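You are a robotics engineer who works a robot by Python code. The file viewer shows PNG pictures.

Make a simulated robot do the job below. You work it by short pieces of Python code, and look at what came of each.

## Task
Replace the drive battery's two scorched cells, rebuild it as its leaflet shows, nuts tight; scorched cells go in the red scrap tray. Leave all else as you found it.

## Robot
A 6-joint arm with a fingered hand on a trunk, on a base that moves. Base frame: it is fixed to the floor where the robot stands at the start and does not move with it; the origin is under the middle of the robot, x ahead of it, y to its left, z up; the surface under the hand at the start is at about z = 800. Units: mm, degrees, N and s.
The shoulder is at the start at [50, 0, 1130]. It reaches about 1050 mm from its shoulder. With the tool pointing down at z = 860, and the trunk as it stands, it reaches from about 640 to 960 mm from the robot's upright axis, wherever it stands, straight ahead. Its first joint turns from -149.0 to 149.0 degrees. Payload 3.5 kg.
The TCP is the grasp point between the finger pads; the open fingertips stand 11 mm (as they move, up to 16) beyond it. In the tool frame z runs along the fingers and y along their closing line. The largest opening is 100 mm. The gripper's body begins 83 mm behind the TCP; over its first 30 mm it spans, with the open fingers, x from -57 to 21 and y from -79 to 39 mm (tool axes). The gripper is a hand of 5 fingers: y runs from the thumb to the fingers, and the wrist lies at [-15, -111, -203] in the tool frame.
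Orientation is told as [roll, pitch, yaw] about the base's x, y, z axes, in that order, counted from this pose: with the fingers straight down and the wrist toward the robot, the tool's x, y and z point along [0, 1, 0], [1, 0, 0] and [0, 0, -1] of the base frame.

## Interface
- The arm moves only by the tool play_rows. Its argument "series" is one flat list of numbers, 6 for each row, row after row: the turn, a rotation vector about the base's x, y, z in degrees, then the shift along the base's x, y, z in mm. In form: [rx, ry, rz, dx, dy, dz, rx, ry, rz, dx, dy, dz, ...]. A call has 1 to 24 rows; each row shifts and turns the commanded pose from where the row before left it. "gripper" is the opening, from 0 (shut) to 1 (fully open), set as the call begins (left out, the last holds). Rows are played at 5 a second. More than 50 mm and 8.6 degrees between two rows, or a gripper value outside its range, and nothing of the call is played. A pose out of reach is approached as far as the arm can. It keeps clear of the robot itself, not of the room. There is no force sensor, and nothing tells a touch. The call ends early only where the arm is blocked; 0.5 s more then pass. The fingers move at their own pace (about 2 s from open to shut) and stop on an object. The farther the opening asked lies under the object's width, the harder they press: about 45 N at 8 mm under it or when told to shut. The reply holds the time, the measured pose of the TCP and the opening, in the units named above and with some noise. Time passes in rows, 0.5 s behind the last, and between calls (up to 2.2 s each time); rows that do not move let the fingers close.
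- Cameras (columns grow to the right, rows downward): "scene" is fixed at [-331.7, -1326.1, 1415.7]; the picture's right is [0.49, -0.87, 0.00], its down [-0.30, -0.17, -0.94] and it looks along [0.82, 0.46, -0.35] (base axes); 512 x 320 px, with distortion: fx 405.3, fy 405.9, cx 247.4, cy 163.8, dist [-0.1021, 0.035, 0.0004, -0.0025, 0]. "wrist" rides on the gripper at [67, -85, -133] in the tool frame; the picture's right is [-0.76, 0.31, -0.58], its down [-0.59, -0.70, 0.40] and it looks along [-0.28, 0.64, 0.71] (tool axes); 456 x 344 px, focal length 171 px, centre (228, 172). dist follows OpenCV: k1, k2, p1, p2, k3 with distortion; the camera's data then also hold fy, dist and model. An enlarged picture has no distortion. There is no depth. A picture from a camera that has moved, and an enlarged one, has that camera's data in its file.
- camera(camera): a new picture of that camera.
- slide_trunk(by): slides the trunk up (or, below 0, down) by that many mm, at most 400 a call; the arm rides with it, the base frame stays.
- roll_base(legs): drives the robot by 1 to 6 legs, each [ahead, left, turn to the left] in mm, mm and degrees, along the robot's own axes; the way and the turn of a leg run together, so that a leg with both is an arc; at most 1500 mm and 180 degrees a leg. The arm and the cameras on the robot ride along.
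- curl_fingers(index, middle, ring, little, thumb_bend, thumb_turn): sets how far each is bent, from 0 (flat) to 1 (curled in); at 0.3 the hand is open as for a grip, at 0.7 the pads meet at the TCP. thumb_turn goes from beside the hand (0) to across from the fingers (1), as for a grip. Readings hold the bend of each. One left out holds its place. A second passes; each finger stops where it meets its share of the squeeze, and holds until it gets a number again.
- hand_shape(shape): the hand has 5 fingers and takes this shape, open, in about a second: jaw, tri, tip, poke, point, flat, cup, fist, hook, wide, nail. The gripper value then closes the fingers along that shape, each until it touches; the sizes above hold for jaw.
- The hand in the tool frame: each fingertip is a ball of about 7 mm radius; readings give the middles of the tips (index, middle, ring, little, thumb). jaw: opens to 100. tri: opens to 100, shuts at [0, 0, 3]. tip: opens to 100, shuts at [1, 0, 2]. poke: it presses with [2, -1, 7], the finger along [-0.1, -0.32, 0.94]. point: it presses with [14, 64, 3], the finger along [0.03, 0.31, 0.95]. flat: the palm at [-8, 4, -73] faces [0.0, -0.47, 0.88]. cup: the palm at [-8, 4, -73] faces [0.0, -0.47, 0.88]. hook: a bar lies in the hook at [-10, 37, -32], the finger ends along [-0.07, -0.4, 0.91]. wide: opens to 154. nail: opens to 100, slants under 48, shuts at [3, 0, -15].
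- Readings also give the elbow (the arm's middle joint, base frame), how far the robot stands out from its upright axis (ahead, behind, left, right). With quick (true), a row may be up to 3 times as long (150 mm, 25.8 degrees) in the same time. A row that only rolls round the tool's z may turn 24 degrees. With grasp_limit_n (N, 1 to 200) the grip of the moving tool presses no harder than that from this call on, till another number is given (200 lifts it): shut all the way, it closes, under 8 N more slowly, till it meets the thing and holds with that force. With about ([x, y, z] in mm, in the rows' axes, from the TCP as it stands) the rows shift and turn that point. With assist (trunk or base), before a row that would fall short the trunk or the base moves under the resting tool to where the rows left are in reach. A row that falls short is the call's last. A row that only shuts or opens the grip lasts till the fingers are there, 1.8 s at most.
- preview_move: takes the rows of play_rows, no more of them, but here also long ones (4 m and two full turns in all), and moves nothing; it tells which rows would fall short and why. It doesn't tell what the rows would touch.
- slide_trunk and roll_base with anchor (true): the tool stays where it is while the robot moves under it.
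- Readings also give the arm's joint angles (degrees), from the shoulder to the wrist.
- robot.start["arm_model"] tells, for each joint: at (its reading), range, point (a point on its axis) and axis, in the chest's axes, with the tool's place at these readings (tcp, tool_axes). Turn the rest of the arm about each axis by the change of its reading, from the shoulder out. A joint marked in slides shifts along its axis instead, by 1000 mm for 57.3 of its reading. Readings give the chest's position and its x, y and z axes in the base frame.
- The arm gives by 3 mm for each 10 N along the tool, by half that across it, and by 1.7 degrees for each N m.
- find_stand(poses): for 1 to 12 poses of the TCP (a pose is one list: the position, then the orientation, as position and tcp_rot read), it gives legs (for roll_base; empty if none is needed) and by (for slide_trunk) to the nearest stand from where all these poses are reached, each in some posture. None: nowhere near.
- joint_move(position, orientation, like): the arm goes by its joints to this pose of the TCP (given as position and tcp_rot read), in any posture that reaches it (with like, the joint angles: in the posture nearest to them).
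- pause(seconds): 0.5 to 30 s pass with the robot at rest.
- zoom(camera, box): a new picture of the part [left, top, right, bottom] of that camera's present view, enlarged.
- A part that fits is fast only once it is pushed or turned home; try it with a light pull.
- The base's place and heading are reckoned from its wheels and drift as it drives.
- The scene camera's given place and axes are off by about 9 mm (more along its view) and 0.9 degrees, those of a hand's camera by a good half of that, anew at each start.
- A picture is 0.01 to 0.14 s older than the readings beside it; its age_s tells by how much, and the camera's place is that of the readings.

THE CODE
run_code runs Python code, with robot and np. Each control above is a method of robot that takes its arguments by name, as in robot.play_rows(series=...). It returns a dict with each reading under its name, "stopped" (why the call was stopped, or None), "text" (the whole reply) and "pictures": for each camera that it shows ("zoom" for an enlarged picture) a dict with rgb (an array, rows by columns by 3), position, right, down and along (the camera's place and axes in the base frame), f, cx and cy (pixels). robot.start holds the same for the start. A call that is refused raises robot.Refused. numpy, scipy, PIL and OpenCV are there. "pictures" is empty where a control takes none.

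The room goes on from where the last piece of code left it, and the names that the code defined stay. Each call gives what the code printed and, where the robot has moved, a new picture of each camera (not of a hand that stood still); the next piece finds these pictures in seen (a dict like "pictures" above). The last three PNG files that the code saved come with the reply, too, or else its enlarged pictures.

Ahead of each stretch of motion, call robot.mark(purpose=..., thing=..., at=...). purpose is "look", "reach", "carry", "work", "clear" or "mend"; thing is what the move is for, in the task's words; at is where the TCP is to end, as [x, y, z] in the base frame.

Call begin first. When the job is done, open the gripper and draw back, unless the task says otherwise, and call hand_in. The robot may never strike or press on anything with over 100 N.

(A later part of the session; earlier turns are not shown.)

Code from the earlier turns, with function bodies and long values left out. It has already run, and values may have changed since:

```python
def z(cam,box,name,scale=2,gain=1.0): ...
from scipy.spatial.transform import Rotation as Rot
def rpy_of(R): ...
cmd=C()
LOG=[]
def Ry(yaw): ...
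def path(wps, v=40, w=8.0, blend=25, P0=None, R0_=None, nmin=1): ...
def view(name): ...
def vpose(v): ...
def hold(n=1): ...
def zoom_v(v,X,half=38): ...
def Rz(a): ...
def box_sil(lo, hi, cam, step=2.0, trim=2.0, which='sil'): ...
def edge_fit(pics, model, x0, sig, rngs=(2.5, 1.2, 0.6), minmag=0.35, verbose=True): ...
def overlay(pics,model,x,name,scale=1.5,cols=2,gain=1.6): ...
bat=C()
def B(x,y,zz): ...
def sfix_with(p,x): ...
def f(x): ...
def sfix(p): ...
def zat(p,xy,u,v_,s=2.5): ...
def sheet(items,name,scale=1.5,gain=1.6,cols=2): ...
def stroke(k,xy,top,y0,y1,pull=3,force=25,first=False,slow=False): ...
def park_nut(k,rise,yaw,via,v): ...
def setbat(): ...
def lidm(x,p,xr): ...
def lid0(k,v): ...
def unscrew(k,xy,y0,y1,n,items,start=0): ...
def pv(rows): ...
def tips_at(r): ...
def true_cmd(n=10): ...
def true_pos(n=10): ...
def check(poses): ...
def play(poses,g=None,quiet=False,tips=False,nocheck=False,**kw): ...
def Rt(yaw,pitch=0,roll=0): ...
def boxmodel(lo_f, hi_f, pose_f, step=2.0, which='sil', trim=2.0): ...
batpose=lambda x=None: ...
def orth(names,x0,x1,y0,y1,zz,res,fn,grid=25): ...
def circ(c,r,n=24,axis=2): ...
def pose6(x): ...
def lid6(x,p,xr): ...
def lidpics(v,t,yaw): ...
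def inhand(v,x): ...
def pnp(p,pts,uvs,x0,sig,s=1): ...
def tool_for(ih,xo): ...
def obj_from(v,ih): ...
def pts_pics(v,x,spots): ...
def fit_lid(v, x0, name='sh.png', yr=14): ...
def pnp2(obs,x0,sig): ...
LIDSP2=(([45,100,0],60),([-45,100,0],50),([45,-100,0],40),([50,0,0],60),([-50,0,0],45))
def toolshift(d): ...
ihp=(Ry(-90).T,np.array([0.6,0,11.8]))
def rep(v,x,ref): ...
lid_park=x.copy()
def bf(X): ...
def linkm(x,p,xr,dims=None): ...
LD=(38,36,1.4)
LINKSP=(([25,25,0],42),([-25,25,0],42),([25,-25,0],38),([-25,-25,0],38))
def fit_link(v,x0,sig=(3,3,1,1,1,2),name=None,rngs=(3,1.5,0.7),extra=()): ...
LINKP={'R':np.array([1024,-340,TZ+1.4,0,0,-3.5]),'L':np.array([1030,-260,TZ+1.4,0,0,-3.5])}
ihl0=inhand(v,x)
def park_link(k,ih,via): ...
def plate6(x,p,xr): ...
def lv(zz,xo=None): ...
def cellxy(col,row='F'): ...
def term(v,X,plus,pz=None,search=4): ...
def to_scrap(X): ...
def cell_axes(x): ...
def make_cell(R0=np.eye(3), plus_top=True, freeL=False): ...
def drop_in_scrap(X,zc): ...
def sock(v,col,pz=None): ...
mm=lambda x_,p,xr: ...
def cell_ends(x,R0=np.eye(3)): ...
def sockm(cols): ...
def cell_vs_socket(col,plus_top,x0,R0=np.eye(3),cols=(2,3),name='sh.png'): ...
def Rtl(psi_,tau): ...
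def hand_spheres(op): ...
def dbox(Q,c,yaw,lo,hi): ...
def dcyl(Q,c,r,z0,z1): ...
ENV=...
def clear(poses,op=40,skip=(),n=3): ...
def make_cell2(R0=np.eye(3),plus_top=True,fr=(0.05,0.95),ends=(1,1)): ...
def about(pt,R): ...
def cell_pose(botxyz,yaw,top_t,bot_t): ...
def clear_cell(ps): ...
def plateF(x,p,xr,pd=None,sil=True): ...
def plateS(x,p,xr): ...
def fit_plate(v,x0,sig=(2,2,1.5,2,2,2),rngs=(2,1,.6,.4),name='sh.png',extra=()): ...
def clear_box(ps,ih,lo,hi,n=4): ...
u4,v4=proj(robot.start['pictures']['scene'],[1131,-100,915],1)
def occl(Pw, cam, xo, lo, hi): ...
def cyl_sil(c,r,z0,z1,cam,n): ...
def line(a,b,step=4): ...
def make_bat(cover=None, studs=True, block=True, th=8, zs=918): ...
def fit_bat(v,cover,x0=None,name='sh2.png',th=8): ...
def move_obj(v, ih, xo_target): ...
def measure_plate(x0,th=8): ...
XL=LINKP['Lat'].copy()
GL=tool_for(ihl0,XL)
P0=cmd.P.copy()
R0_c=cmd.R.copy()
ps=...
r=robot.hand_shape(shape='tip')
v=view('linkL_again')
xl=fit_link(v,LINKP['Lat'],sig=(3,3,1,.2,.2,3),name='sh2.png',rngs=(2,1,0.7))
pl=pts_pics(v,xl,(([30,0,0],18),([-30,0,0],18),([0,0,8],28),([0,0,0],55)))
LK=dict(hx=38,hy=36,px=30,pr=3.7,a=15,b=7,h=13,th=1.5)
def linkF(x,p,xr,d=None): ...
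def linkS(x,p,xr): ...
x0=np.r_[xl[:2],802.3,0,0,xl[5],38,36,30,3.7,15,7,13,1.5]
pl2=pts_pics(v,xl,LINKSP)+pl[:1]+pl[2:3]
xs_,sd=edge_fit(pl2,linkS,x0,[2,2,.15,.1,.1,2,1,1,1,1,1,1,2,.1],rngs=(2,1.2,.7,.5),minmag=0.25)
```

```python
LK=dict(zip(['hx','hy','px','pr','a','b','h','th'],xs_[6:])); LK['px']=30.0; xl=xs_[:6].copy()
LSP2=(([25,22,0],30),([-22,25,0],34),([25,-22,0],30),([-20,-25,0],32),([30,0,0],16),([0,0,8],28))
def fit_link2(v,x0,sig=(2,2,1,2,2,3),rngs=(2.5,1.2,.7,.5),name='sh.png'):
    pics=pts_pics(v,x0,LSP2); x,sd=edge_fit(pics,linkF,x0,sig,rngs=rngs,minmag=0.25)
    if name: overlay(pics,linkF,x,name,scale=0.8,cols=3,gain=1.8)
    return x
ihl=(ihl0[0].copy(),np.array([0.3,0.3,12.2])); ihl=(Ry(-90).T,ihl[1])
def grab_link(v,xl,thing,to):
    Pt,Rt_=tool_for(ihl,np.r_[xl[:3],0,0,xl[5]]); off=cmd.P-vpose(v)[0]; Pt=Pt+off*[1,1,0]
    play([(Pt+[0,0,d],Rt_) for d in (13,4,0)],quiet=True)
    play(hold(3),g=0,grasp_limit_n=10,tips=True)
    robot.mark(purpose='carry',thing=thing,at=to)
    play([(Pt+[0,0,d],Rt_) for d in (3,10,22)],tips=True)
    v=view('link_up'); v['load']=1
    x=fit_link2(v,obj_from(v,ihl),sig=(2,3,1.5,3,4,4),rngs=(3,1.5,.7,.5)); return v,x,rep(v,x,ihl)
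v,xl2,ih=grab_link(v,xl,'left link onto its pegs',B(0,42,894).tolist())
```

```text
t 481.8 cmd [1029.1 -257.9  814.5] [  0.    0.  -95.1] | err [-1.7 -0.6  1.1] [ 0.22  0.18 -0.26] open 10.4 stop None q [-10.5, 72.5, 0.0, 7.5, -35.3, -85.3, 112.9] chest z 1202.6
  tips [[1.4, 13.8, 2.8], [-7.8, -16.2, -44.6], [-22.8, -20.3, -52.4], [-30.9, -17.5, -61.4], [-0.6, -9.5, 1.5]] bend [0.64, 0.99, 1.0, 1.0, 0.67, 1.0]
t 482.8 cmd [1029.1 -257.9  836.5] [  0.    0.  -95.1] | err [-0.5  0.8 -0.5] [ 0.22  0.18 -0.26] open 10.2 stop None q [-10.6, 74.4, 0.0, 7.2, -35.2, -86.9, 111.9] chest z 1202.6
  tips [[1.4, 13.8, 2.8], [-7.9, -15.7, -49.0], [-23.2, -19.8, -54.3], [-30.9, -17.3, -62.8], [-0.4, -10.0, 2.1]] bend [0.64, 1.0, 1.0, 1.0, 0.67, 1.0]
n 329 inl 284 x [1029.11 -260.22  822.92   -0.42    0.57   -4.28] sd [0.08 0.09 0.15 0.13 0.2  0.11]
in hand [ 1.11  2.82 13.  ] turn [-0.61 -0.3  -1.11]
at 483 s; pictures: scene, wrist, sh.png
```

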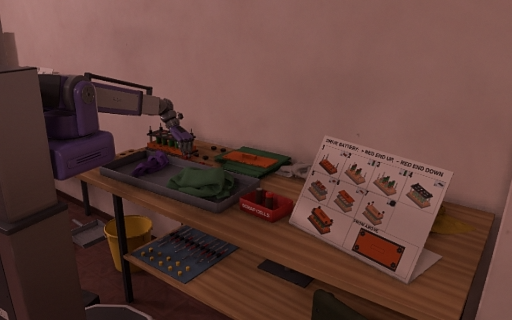

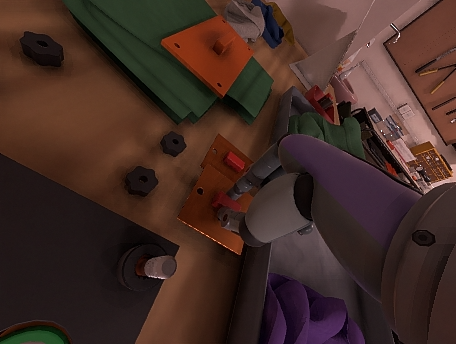

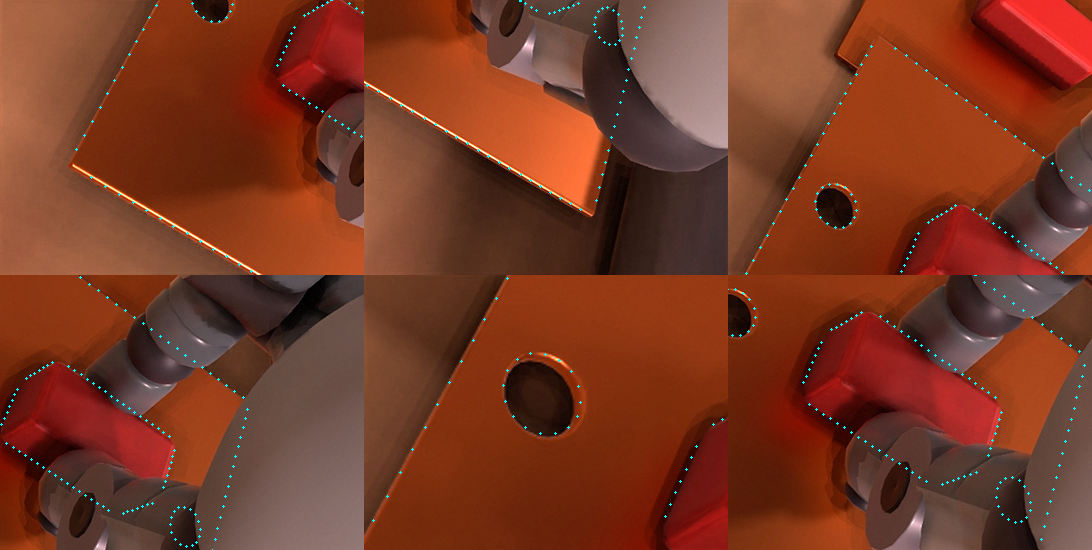

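```python
def measure_link(x0,side,name='sh.png'):
    v=view('link_m'); v['load']=1
    x=fit_link2(v,x0,sig=(2,2,1,2,2,2),rngs=(2,1.2,.7,.5),name=None); ih=rep(v,x,ihl)
    def pm(xx,p,xr):
        P,T=plateF(xx,p,xr); Pr,_=plateF(xr,p,xr); k=~occl(Pr,p['position'],x,[-40,-38,-3],[40,38,1])
        for o in OTHER: k&=~occl(Pr,p['position'],o,[-40,-38,-3],[40,38,1])
        return P[k],T[k]
    xp0=np.r_[bat.c[:2],880,0,0,bat.yaw]
    pics=[zoom_v(v,B(*q),half=h) for q,h in PLV[side]]
    xp,sd=edge_fit(pics,pm,xp0,[2,2,1,.3,.3,.5],rngs=(2,1,.6,.4),minmag=0.25)
    R,t=pose6(xp); Rl_,tl_=pose6(x); o=R.T@(tl_-t)-[0,42*side,0]; a=Rot.from_matrix(R.T@Rl_).as_euler('xyz',degrees=True)
    print('link vs its place',o,a)
    pg=zoom_v(v,B(25,42*side,886),half=30)
    def allm(_,p,__):
        pegs=np.concatenate([circ([sx,42*side,10],1.8,12)[0] for sx in(-30,30)])@R.T+t
        return np.r_[pm(xp,p,xp)[0],linkF(x,p,x)[0],pegs],None
    overlay(pics+[pg],allm,None,name,scale=0.8,cols=3,gain=2.2)
    return v,x,ih,xp,o,a
OTHER=[]
PLV={1:((( 36,100,892),26),((-36,100,892),26),((25,-30,880),42),((36,-100,892),24),((48,40,880),45)),
     -1:(((36,-100,892),26),((36,100,892),26),((25,5,880),42),((-36,100,892),26),((48,-60,880),45))}
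LX=np.r_[B(0,42,0)[:2],897,0,0,bat.yaw]
ps=path([tool_for(ih,w) for w in ([1030,-256,905,0,0,-4],[1042,-225,940,0,0,-4],[1120,-65,940,0,0,bat.yaw],LX+[0,0,22,0,0,0],LX)],v=38,w=6,blend=18)
clear_box(ps,ih,[-38,-36,-1.5],[38,36,0]); clear(ps,op=14,n=3)
play(ps,tips=True)
v,xl3,ih,xpl,o,a=measure_link(LX,1)
```

```text
[('plate', (15.0, 10)), ('cell1F', (15.5, 10)), ('cell1B', (15.5, 10)), ('cell2B', (15.5, 10))]
[('plate', (np.float64(19.2), 10, 5)), ('cell1F', (np.float64(20.8), 10, 5)), ('cell1B', (np.float64(21.3), 10, 5))]
t 485.5 cmd [1133.   -39.5  910. ] [  0.3   0.6 -94.6] | err [0.2 1.2 0.2] [-0.11  0.1  -0.48] open 10.1 stop None q [-25.7, 83.3, 0.0, 15.7, -31.5, -101.7, 119.4] chest z 1203.4
  tips [[1.4, 13.8, 2.8], [-7.9, -15.7, -49.0], [-21.3, -18.6, -55.2], [-31.6, -18.4, -63.3], [-0.2, -9.1, 2.4]] bend [0.64, 1.0, 1.0, 1.0, 0.67, 1.0]
n 329 inl 285 x [1134.15  -41.31  897.36    0.17    0.72   -3.96] sd [0.07 0.09 0.15 0.13 0.21 0.11]
in hand [ 1.12  2.77 13.08] turn [-0.45 -0.92 -1.08]
n 291 inl 238 x [1132.05  -84.08  879.7    -0.16   -0.18   -3.5 ] sd [0.03 0.05 0.08 0.04 0.08 0.02]
link vs its place [-0.46  0.76 17.78] [ 0.33  0.9  -0.46]
at 486 s; pictures: scene, wrist, sh.png
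```

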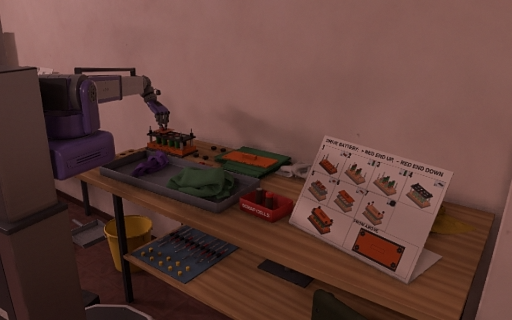

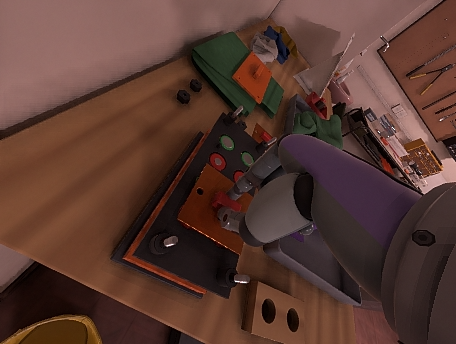

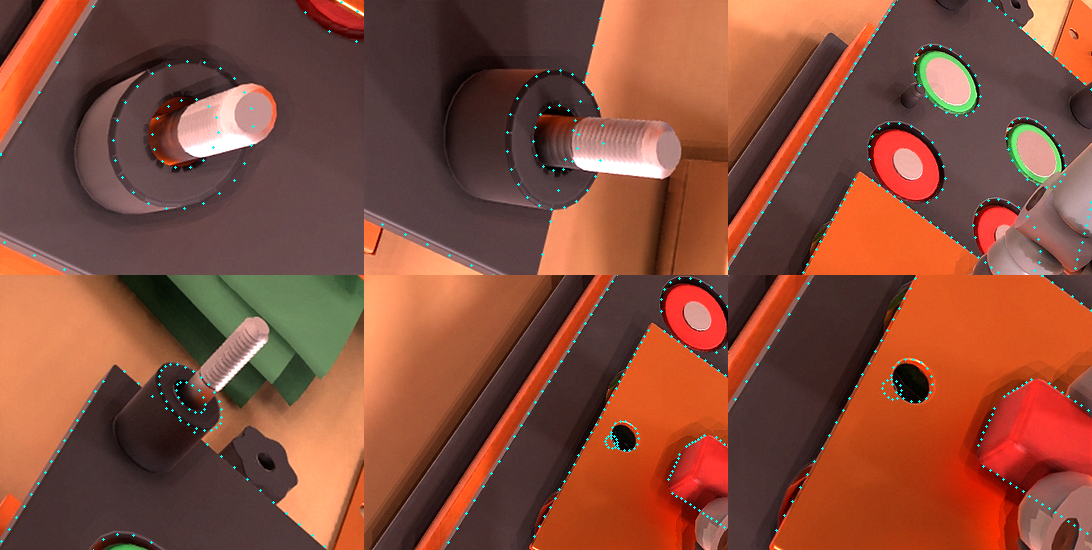

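```python
def link_target(xpl,side,h):
    R,t=pose6(xpl); return np.r_[t+R@[0,42*side,h],xpl[3:]]
ps=[move_obj(v,ih,link_target(xpl,1,h)) for h in (14,10.5,7,3.8,1.6,0.8)]
play(ps,tips=True)
v,xl4,ih,xpl,o,a=measure_link(link_target(xpl,1,1.6),1)
S=z('scene',[u4-42,v4-20,u4+42,v4+32],'s.png',scale=2,gain=1.8)
```

```text
t 486.9 cmd [1133.2  -40.2  893. ] [  1.2   0.3 -94.1] | err [-0.5  0.9  1.8] [ 0.3  -0.12  0.05] open 10.2 stop None q [-25.8, 82.1, 0.0, 15.5, -32.1, -99.5, 119.8] chest z 1203.5
  tips [[1.4, 13.8, 2.8], [-7.9, -15.7, -49.0], [-21.3, -18.6, -55.2], [-31.6, -18.4, -63.3], [-0.2, -9.1, 2.4]] bend [0.64, 1.0, 1.0, 1.0, 0.67, 1.0]
n 320 inl 285 x [1133.38  -43.48  881.83   -0.24    0.06   -3.37] sd [0.06 0.08 0.15 0.13 0.21 0.1 ]
in hand [ 0.79  3.1  13.02] turn [-0.86 -1.29 -0.69]
n 277 inl 227 x [1130.75  -84.57  879.28   -0.01   -0.35   -3.4 ] sd [0.03 0.05 0.07 0.04 0.08 0.02]
link vs its place [ 0.2  -0.82  2.55] [-0.23  0.41  0.03]
at 487 s; pictures: scene, wrist, sh.png, s.png
```

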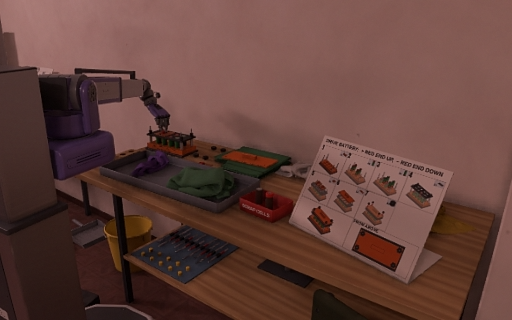

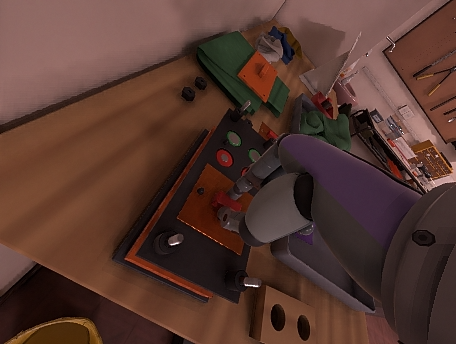

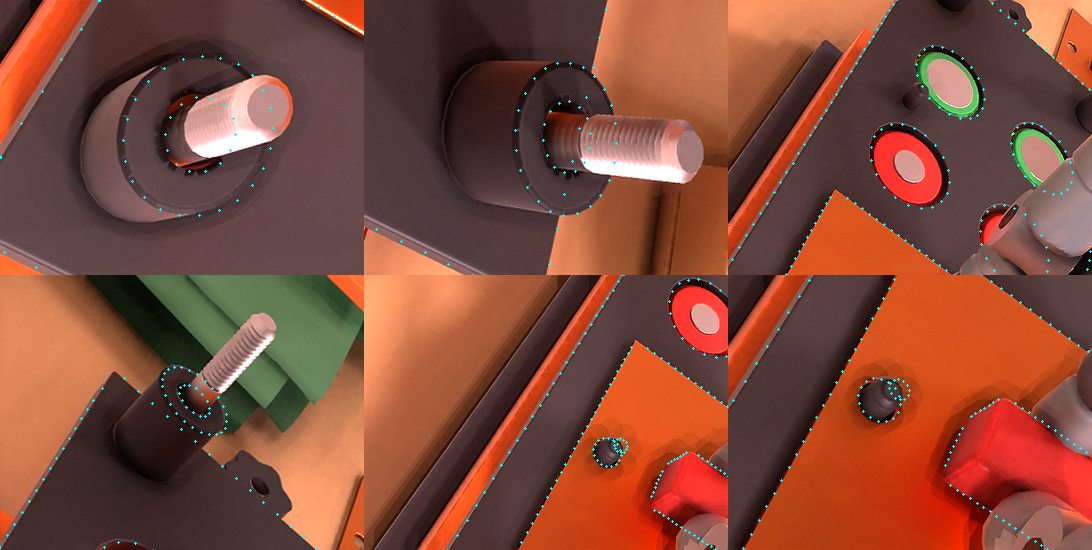

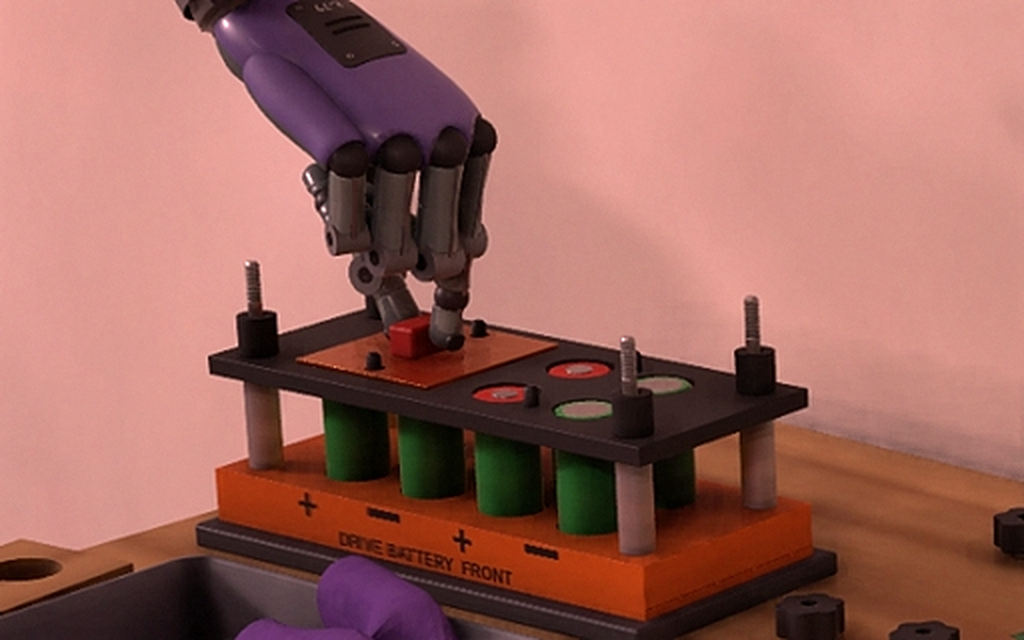

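```python
robot.mark(purpose='clear',thing='left link',at=(cmd.P+[0,0,25]).tolist())
play(hold(1)+[(cmd.P+[0,0,8],cmd.R),(cmd.P+[0,0,25],cmd.R)],g=0.28)
v,xl5,_,xpl,o,a=measure_link(link_target(xpl,1,2.3),1,name='sh2.png')
assert abs(o[2]-2.2)<1 and np.abs(a[:2]).max()<1
OTHER=[xl5]
XR=LINKP['Rat'].copy(); XR[:5]=[XR[0]+0.6,XR[1]+0.9,802.3,0,0]
GR=tool_for(ihl,XR)
robot.mark(purpose='reach',thing='right link',at=GR[0].tolist())
ps=path([(cmd.P+[-15,-20,25],cmd.R),([1040,-240,935],GR[1]),(GR[0]+[2,8,75],GR[1]),(GR[0]+[0,0,25],GR[1])],v=42,w=6,blend=22)
clear(ps,op=30,n=3)
play(ps,tips=True)
v=view('linkR_again'); xl=fit_link2(v,XR,sig=(3,3,.5,.2,.2,3))
```

```text
t 489.0 cmd [1133.2  -40.2  918. ] [  1.2   0.3 -94.1] | err [-0.4 -0.3  1.9] [ 0.3  -0.12  0.15] open 25.5 stop None q [-25.8, 83.9, 0.0, 15.3, -32.2, -101.0, 118.7] chest z 1203.4
n 450 inl 405 x [1134.18  -42.53  882.87   -0.06    0.13   -3.38] sd [0.05 0.06 0.13 0.11 0.12 0.06]
in hand [ 0.33  2.89 36.3 ] turn [-0.73 -1.36 -0.57]
n 312 inl 259 x [1131.52  -84.07  879.81   -0.01   -0.39   -3.26] sd [0.03 0.05 0.08 0.04 0.08 0.02]
link vs its place [ 0.32 -0.38  3.07] [-0.05  0.52 -0.12]
[('studFR', (np.float64(14.9), 3, 0)), ('table', (np.float64(28.0), 10, 5)), ('tray', (np.float64(29.8), 10, 19))]
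t 491.6 cmd [1023.7 -338.3  839.5] [  0.    0.  -93.5] | err [-1.1  0.  -0.2] [ 0.19 -0.11 -0.29] open 25.5 stop None q [-2.7, 74.2, 0.0, 6.0, -37.0, -81.1, 104.7] chest z 1202.9
  tips [[-0.7, 21.2, 4.6], [-9.3, -11.4, -31.5], [-23.7, -15.9, -41.0], [-33.5, -15.9, -48.5], [0.4, -22.2, 3.5]] bend [0.56, 0.91, 0.93, 0.96, 0.59, 1.0]
n 441 inl 425 x [1025.   -339.66  802.06    0.09    0.08   -3.57] sd [0.05 0.06 0.12 0.09 0.1  0.06]
at 492 s; pictures: scene, wrist, sh2.png, sh.png
```

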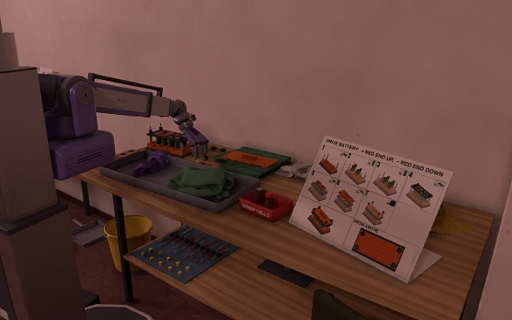

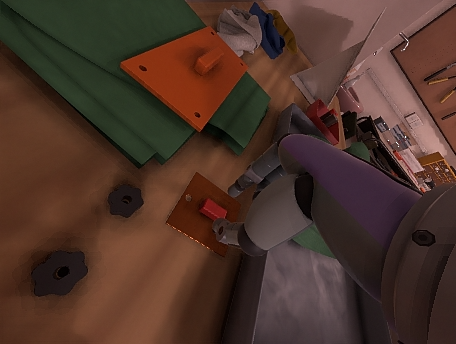

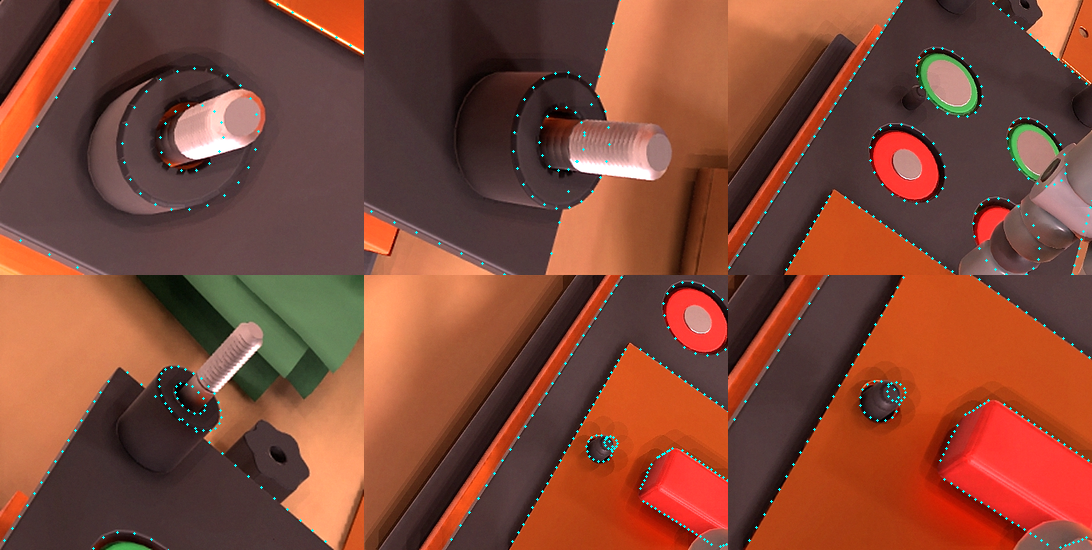

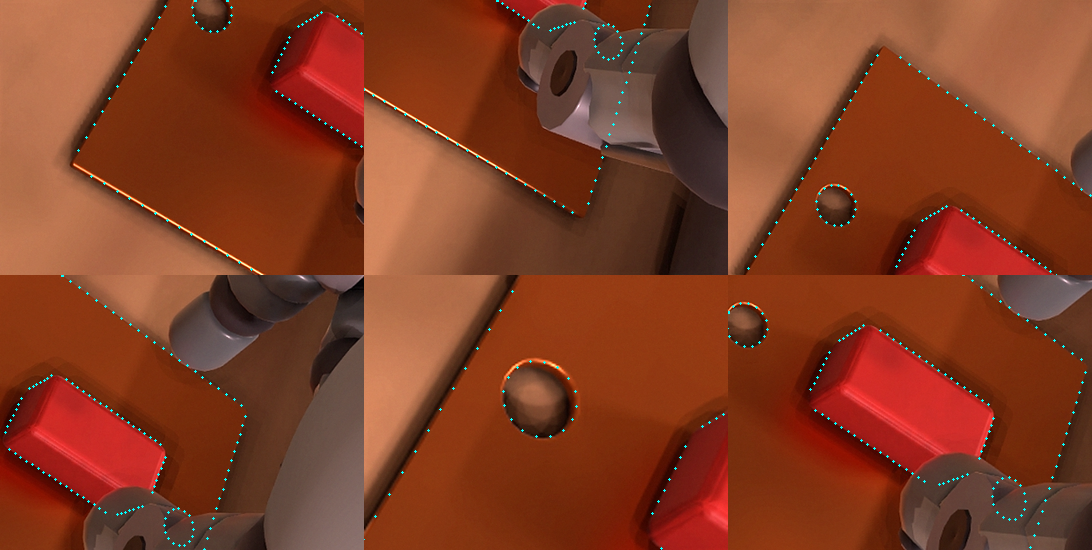

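```python
v,xl2,ih=grab_link(v,xl,'right link onto its pegs',B(0,-42,894).tolist())
LX=np.r_[B(0,-42,0)[:2],897.5,0,0,bat.yaw]
ps=path([tool_for(ih,w) for w in ([1027,-332,900,0,0,-4],[1046,-280,940,0,0,-4],[1122,-140,940,0,0,bat.yaw],LX+[0,0,24,0,0,0],LX)],v=38,w=6,blend=16)
clear_box(ps,ih,[-38,-36,-1.5],[38,36,0]); clear(ps,op=14,n=3)
```

```text
t 495.2 cmd [1026.  -339.3  814.3] [  0.    0.  -93.6] | err [-0.4 -0.6  0.5] [ 0.19 -0.11 -0.23] open 16.4 stop None q [-2.6, 72.0, 0.0, 6.6, -37.3, -79.2, 106.0] chest z 1202.9
  tips [[1.0, 16.0, 2.3], [-8.3, -15.3, -43.0], [-22.8, -19.4, -52.8], [-31.2, -17.0, -62.3], [1.1, -8.3, 2.2]] bend [0.63, 0.99, 1.0, 1.0, 0.67, 1.0]
t 496.5 cmd [1026.  -339.3  836.3] [  0.    0.  -93.6] | err [-1.5  0.1  0.3] [ 0.19 -0.11 -0.23] open 16.3 stop None q [-2.6, 74.0, 0.0, 6.2, -37.0, -80.8, 104.8] chest z 1202.9
  tips [[1.0, 16.0, 2.3], [-8.4, -15.4, -48.2], [-22.8, -19.1, -55.0], [-32.4, -17.2, -63.5], [0.1, -8.3, 1.9]] bend [0.63, 1.0, 1.0, 1.0, 0.67, 1.0]
n 334 inl 290 x [1023.88 -343.85  823.85    1.63   -0.12   -2.54] sd [0.07 0.09 0.16 0.12 0.2  0.11]
in hand [-0.07  4.4  12.88] turn [ 1.37 -0.   -1.21]
[('plate', (15.5, 10)), ('cell3F', (16.0, 10)), ('cell3B', (16.0, 10)), ('cell4F', (16.0, 10))]
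[('plate', (np.float64(19.0), 10, 5)), ('cell3B', (np.float64(20.6), 10, 5)), ('cell3F', (np.float64(20.9), 10, 5))]
at 496 s; pictures: scene, wrist, sh.png
```

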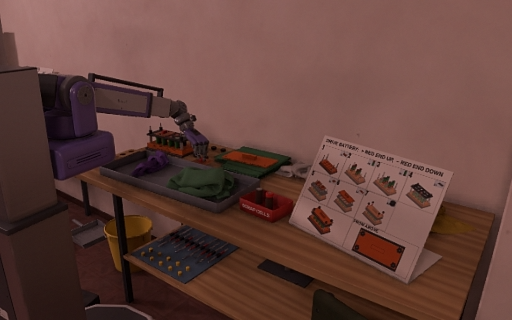

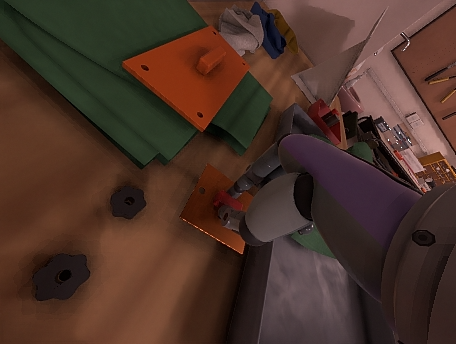

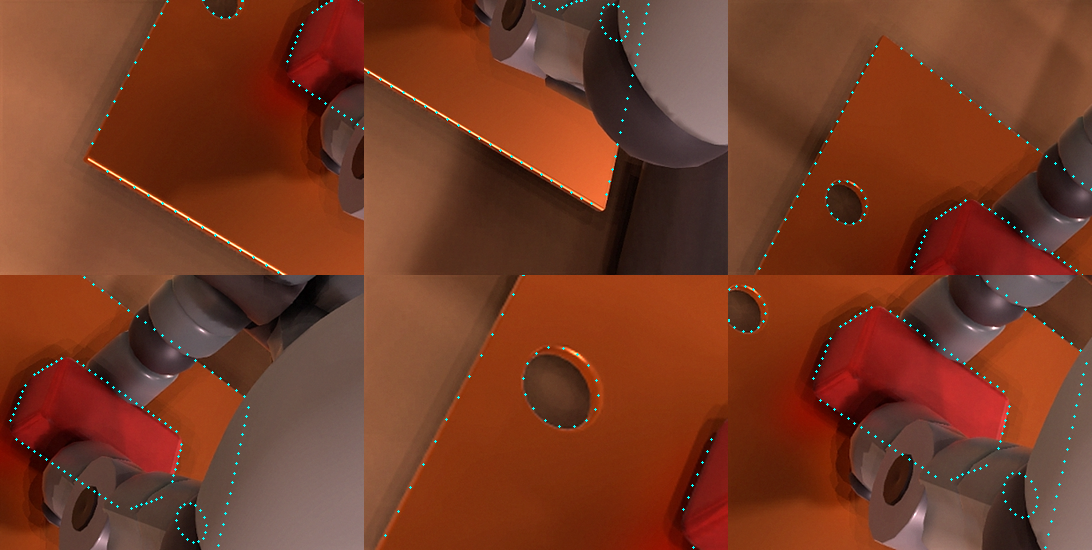

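```python
play(ps,tips=True)
PLV[-1]=(((36,-100,892),26),((36,100,892),26),((48,20,880),45),((-36,100,892),26),((48,-70,880),45))
v,xl3,ih,xpl,o,a=measure_link(LX,-1)
```

```text
t 499.3 cmd [1129.2 -121.4  910.3] [  0.   -1.4 -94.7] | err [-0.6  2.3 -1.2] [-0.02  0.12  0.02] open 15.8 stop None q [-20.5, 82.6, 0.0, 13.9, -34.8, -99.2, 114.6] chest z 1201.4
  tips [[1.0, 16.0, 2.3], [-8.1, -15.5, -48.6], [-22.8, -19.1, -55.0], [-32.4, -17.2, -63.5], [0.9, -8.2, 2.5]] bend [0.63, 1.0, 1.0, 1.0, 0.67, 1.0]
n 329 inl 301 x [1128.52 -123.33  896.52   -0.39    0.12   -4.05] sd [0.08 0.1  0.15 0.12 0.21 0.12]
in hand [ 0.51  4.18 12.63] turn [ 1.02 -0.01 -0.6 ]
n 158 inl 145 x [1130.37  -87.13  877.52    0.69    0.21   -3.46] sd [0.08 0.37 0.29 0.12 0.12 0.04]
link vs its place [ 0.27  5.99 19.44] [-1.08 -0.09 -0.59]
at 499 s; pictures: scene, wrist, sh.png
```

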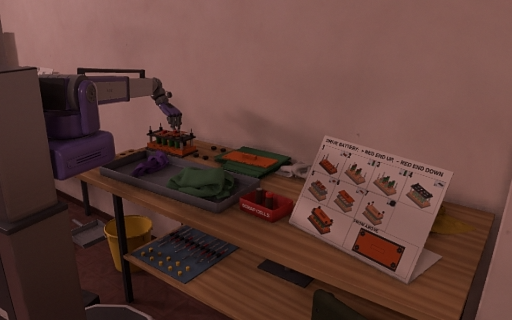

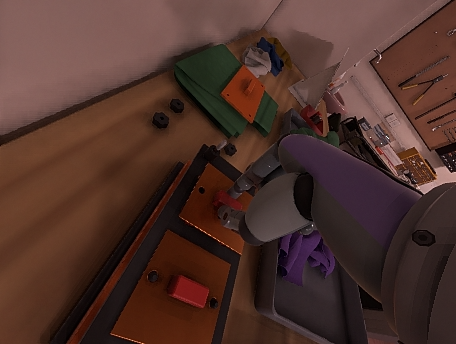

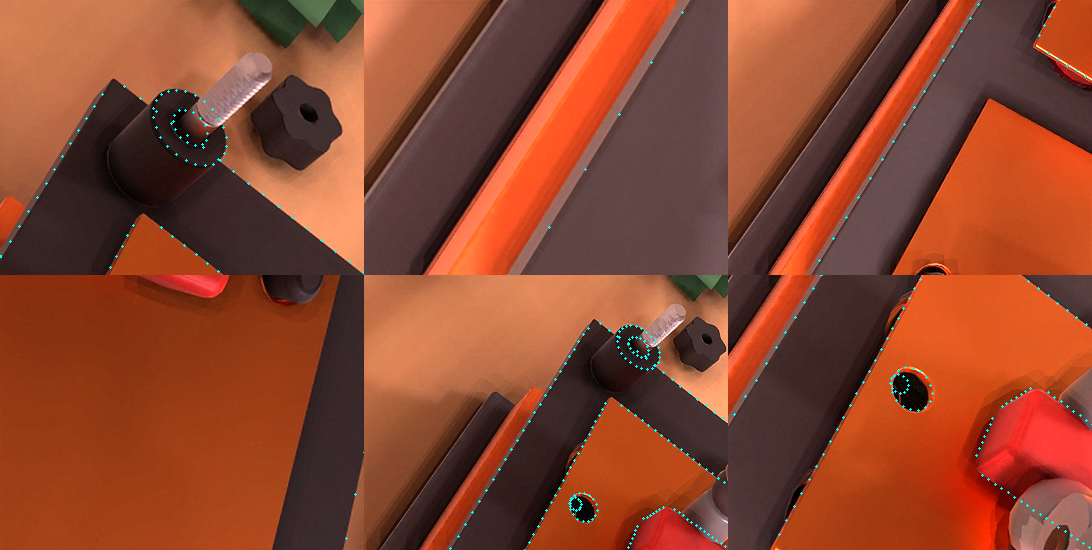

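```python
LOFF=np.array([0.32,42-0.38,2.95,-0.05,0.4,-0.12])
def comp(xa,xb):
    Ra,ta=pose6(xa); Rb,tb=pose6(xb); return np.r_[ta+Ra@tb,Rot.from_matrix(Ra@Rb).as_euler('xyz',degrees=True)]
def measure_linkR(x0,name='sh.png',v=None):
    if v is None: v=view('link_m'); v['load']=1
    x=fit_link2(v,x0,sig=(2,2,1,2,2,2),rngs=(2,1.2,.7,.5),name=None); ih=rep(v,x,ihl)
    def pm(xx,p,xr):
        P,T=plateF(xx,p,xr); Pr,_=plateF(xr,p,xr); k=~occl(Pr,p['position'],x,[-40,-38,-3],[40,38,1])&~occl(Pr,p['position'],comp(xr,LOFF),[-40,-38,-3],[40,38,1])
        P2,T2=linkF(comp(xx,LOFF),p,comp(xr,LOFF)); return np.r_[P[k],P2],np.r_[T[k],T2]
    xp0=np.r_[bat.c[:2],879.6,0,0,bat.yaw]
    pics=[zoom_v(v,B(*q),half=h) for q,h in (((36,-100,892),26),((48,-70,880),45),((25,20,882),32),((-25,20,882),32),((0,42,888),36),((30,60,882),30))]
    xp,sd=edge_fit(pics,pm,xp0,[2,2,.7,.2,.2,.5],rngs=(3,2,1,.6,.4),minmag=0.25)
    R,t=pose6(xp); Rl_,tl_=pose6(x); o=R.T@(tl_-t)-[0,-42,0]; a=Rot.from_matrix(R.T@Rl_).as_euler('xyz',degrees=True)
    print('link vs its place',o,a)
    overlay(pics,lambda _,p,__:(np.r_[pm(xp,p,xp)[0],linkF(x,p,x)[0],np.concatenate([circ([sx,sy,10],1.8,12)[0] for sx in(-30,30) for sy in(-42,42)])@R.T+t],None),None,name,scale=0.8,cols=3,gain=2.2)
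    return v,x,ih,xp,o,a
v,xl3,ih,xpl,o,a=measure_linkR(xl3,v=v)
```

```text
n 345 inl 283 x [1128.39 -123.44  896.17   -0.7     0.21   -4.36] sd [0.08 0.1  0.16 0.13 0.21 0.12]
in hand [ 0.39  4.29 12.99] turn [ 0.71 -0.1  -0.29]
n 337 inl 300 x [1130.74  -84.44  878.75    0.05   -0.06   -3.38] sd [0.04 0.03 0.09 0.05 0.08 0.03]
link vs its place [-0.03  2.95 17.45] [-0.76  0.27 -0.98]
at 499 s; pictures: sh.png
```

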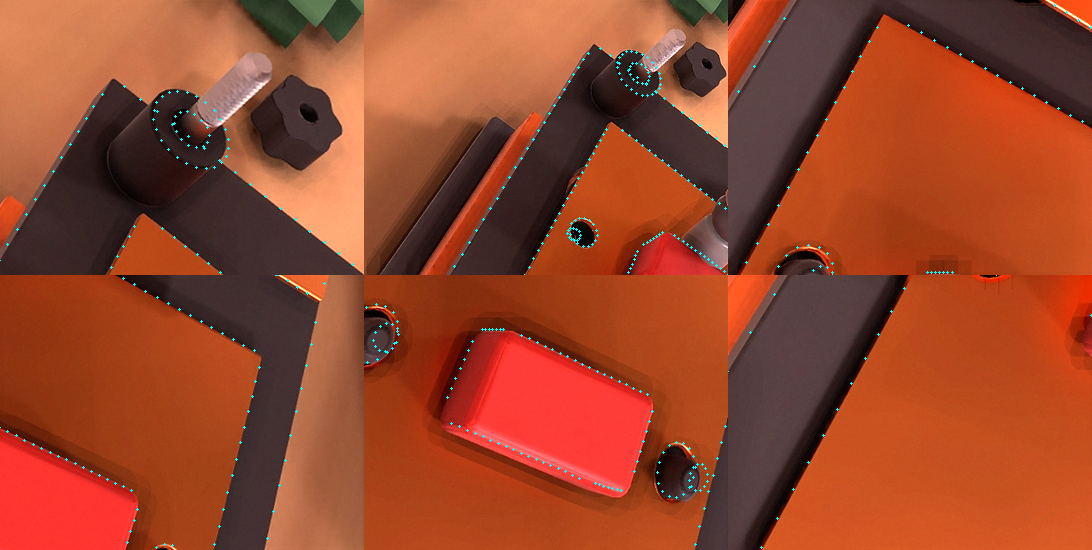

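```python
ps=[move_obj(v,ih,link_target(xpl,-1,h)+[0,dy,0,-0.2,0,-0.2]) for h,dy in ((16.5,1.5),(14.3,0.3))]
play(ps)
v,xl4,ih,xpl,o,a=measure_linkR(link_target(xpl,-1,14.3))
```

```text
t 499.9 cmd [1128.9 -124.2  907.2] [  0.3  -0.8 -94. ] | err [-1.8  1.5 -0.8] [ 0.03  0.19 -0.25] open 15.8 stop None q [-20.1, 82.5, 0.0, 13.7, -34.4, -98.3, 114.1] chest z 1201.4
n 343 inl 292 x [1127.55 -126.73  893.93   -0.12    0.04   -3.88] sd [0.08 0.1  0.16 0.13 0.21 0.12]
in hand [ 0.35  4.3  13.03] turn [ 0.7  -0.15 -0.26]
n 325 inl 284 x [1129.95  -84.32  878.7     0.08   -0.25   -3.41] sd [0.04 0.03 0.1  0.06 0.08 0.03]
link vs its place [ 0.19 -0.45 15.29] [-0.2   0.29 -0.47]
at 500 s; pictures: scene, wrist, sh.png
```

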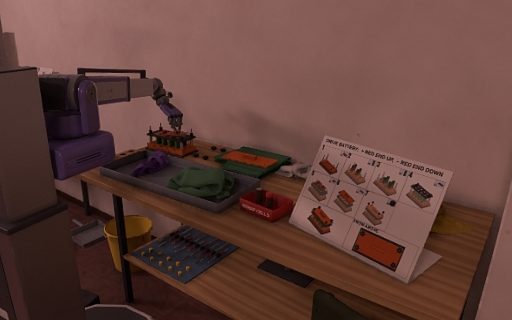

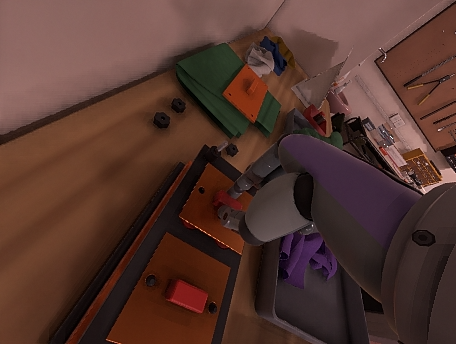

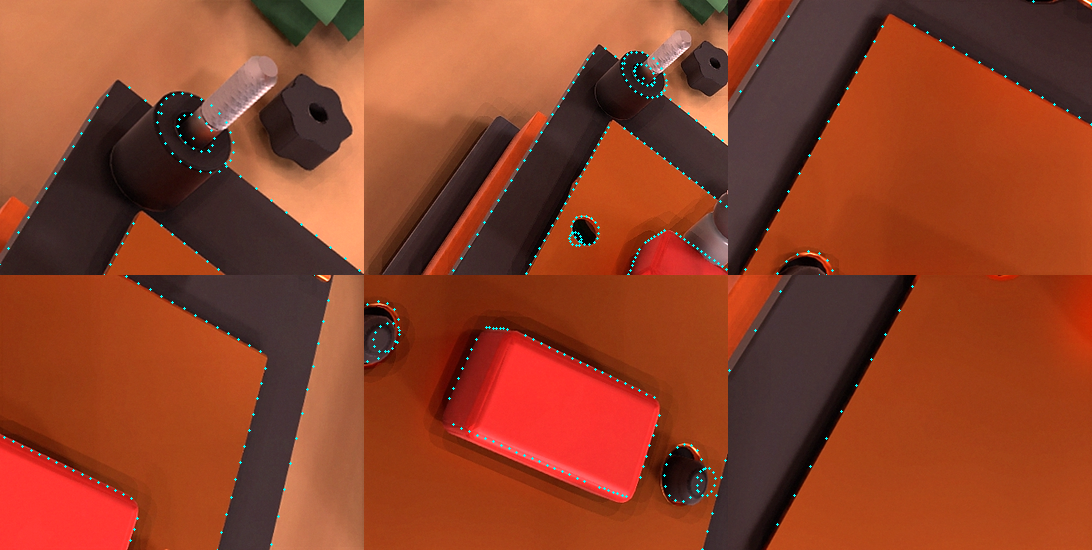

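```python
Rn=Rz(0.3)@cmd.R
play([(cmd.P+[0,0.2,-d],Rn) for d in (3,6.5,10,12.5,13.8)],tips=True)
v,xl5,ih,xpl,o,a=measure_linkR(link_target(xpl,-1,2.8))
S=z('scene',[u4-42,v4-20,u4+42,v4+32],'s.png',scale=2,gain=1.8)
```

```text
t 501.4 cmd [1128.9 -124.   893.4] [  0.3  -0.8 -93.7] | err [1.1 0.8 1. ] [-0.07  0.19 -0.05] open 15.8 stop None q [-20.1, 81.5, 0.0, 13.8, -34.5, -97.2, 114.1] chest z 1201.5
  tips [[1.0, 16.0, 2.3], [-8.1, -15.5, -48.6], [-22.8, -19.1, -55.0], [-32.4, -17.2, -63.5], [0.9, -8.2, 2.5]] bend [0.63, 1.0, 1.0, 1.0, 0.68, 1.0]
n 330 inl 287 x [1129.6  -127.65  881.29   -0.51   -0.24   -3.55] sd [0.06 0.09 0.15 0.12 0.2  0.1 ]
in hand [ 0.27  4.35 13.29] turn [ 0.39  0.18 -0.07]
n 308 inl 288 x [1131.42  -84.91  879.19   -0.     -0.26   -3.64] sd [0.05 0.03 0.09 0.06 0.08 0.03]
link vs its place [ 0.91 -0.77  2.1 ] [-0.51  0.02  0.09]
at 501 s; pictures: scene, wrist, sh.png, s.png
```

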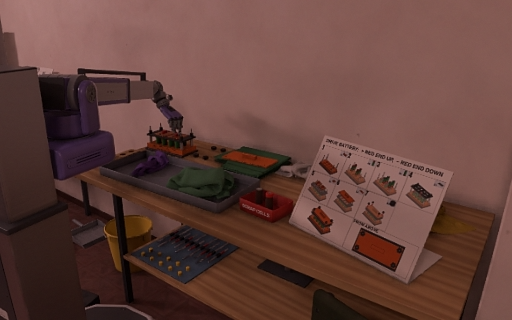

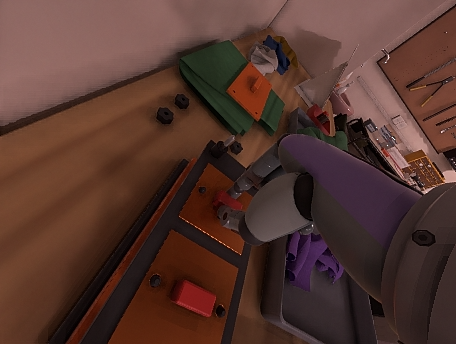

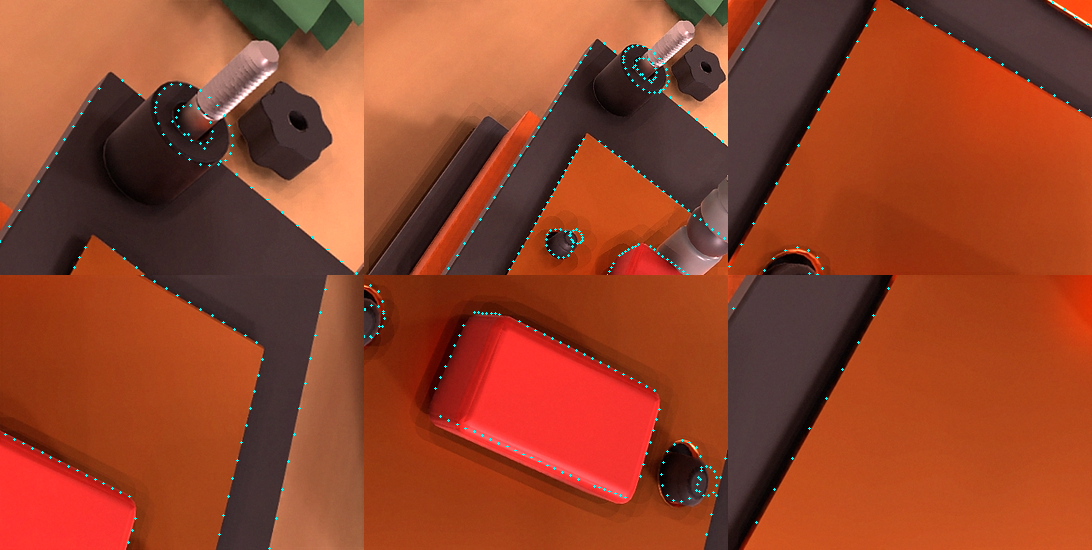

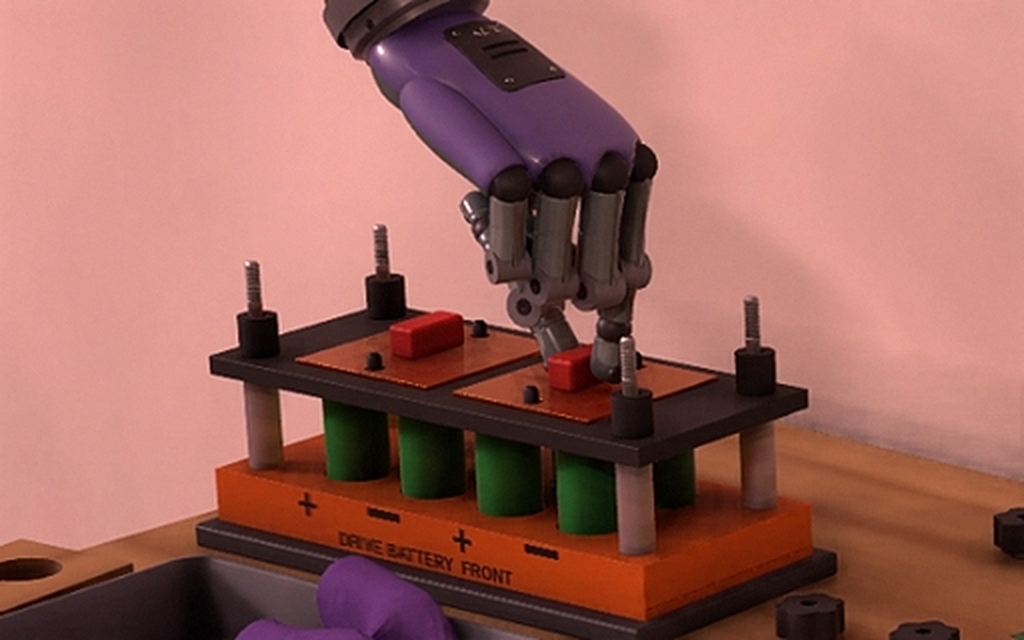

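```python
robot.mark(purpose='clear',thing='right link',at=(cmd.P+[0,0,25]).tolist())
play(hold(1)+[(cmd.P+[0,0,8],cmd.R),(cmd.P+[0,0,27],cmd.R)],g=0.28)
v,xl6,_,xpl,o,a=measure_linkR(link_target(xpl,-1,2.6),name='sh2.png')
assert abs(o[2]-2.6)<1 and np.abs(a[:2]).max()<1
GLid=tool_for(ihp,np.r_[lid_park[:3],0,0,lid_park[5]]); print(GLid[0],rpy_of(GLid[1]))
robot.mark(purpose='reach',thing='lid',at=GLid[0].tolist())
ps=path([(cmd.P+[0,-12,30],cmd.R),([1127,-300,952],GLid[1]),(GLid[0]+[0,25,70],GLid[1]),(GLid[0]+[0,0,32],GLid[1])],v=44,w=6,blend=24)
clear(ps,op=88,n=3)
play(ps,g=0.88,tips=True)
v=view('lid_again'); pics=pts_pics(v,lid_park,LIDSP2)
xd,sd=edge_fit(pics,lid6,lid_park,[3,3,1,.5,.5,2],rngs=(2.5,1.2,.6))
overlay(pics,lid6,xd,'sh.png',scale=0.8,cols=3,gain=1.8)
S=z('scene',[u4-42,v4-20,u4+42,v4+32],'s.png',scale=2,gain=1.8)
```

```text
t 503.2 cmd [1128.9 -124.   920.4] [  0.3  -0.8 -93.7] | err [-0.1 -0.5 -2.7] [-0.07  0.19 -0.05] open 31.5 stop None q [-20.0, 83.5, 0.0, 13.5, -34.7, -98.8, 112.9] chest z 1201.4
n 431 inl 414 x [1129.51 -126.54  881.47   -0.13    0.24   -3.75] sd [0.05 0.07 0.13 0.1  0.11 0.06]
in hand [ 1.44  1.58 37.05] turn [ 0.73 -0.26  0.13]
n 332 inl 287 x [1131.24  -84.21  878.72    0.14   -0.23   -3.64] sd [0.04 0.03 0.1  0.06 0.09 0.03]
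link vs its place [ 0.97 -0.34  2.85] [-0.27  0.47 -0.11]
[1126.8  -522.63  850.25] [  0.     0.   -93.84]
[('studBR', (np.float64(30.5), 0, 0)), ('studFR', (np.float64(32.2), 0, 0)), ('plate', (np.float64(47.7), 0, 5))]
t 506.4 cmd [1126.8 -522.6  882.2] [  0.    0.  -93.8] | err [1.8 3.2 0.2] [ 0.1  -0.01 -0.36] open 89.3 stop None q [13.0, 80.3, 0.0, 12.4, -37.5, -76.9, 88.8] chest z 1202.4
  tips [[-0.3, 50.1, 1.0], [-9.3, -11.9, -32.4], [-22.3, -15.5, -41.2], [-33.2, -15.3, -49.6], [1.0, -52.0, 2.5]] bend [0.35, 0.91, 0.94, 0.96, 0.34, 0.98]
n 171 inl 170 x [1127.69 -523.    838.85    0.02   -0.14   -3.91] sd [0.03 0.05 0.11 0.08 0.13 0.03]
at 506 s; pictures: scene, wrist, sh2.png, sh.png, s.png
```

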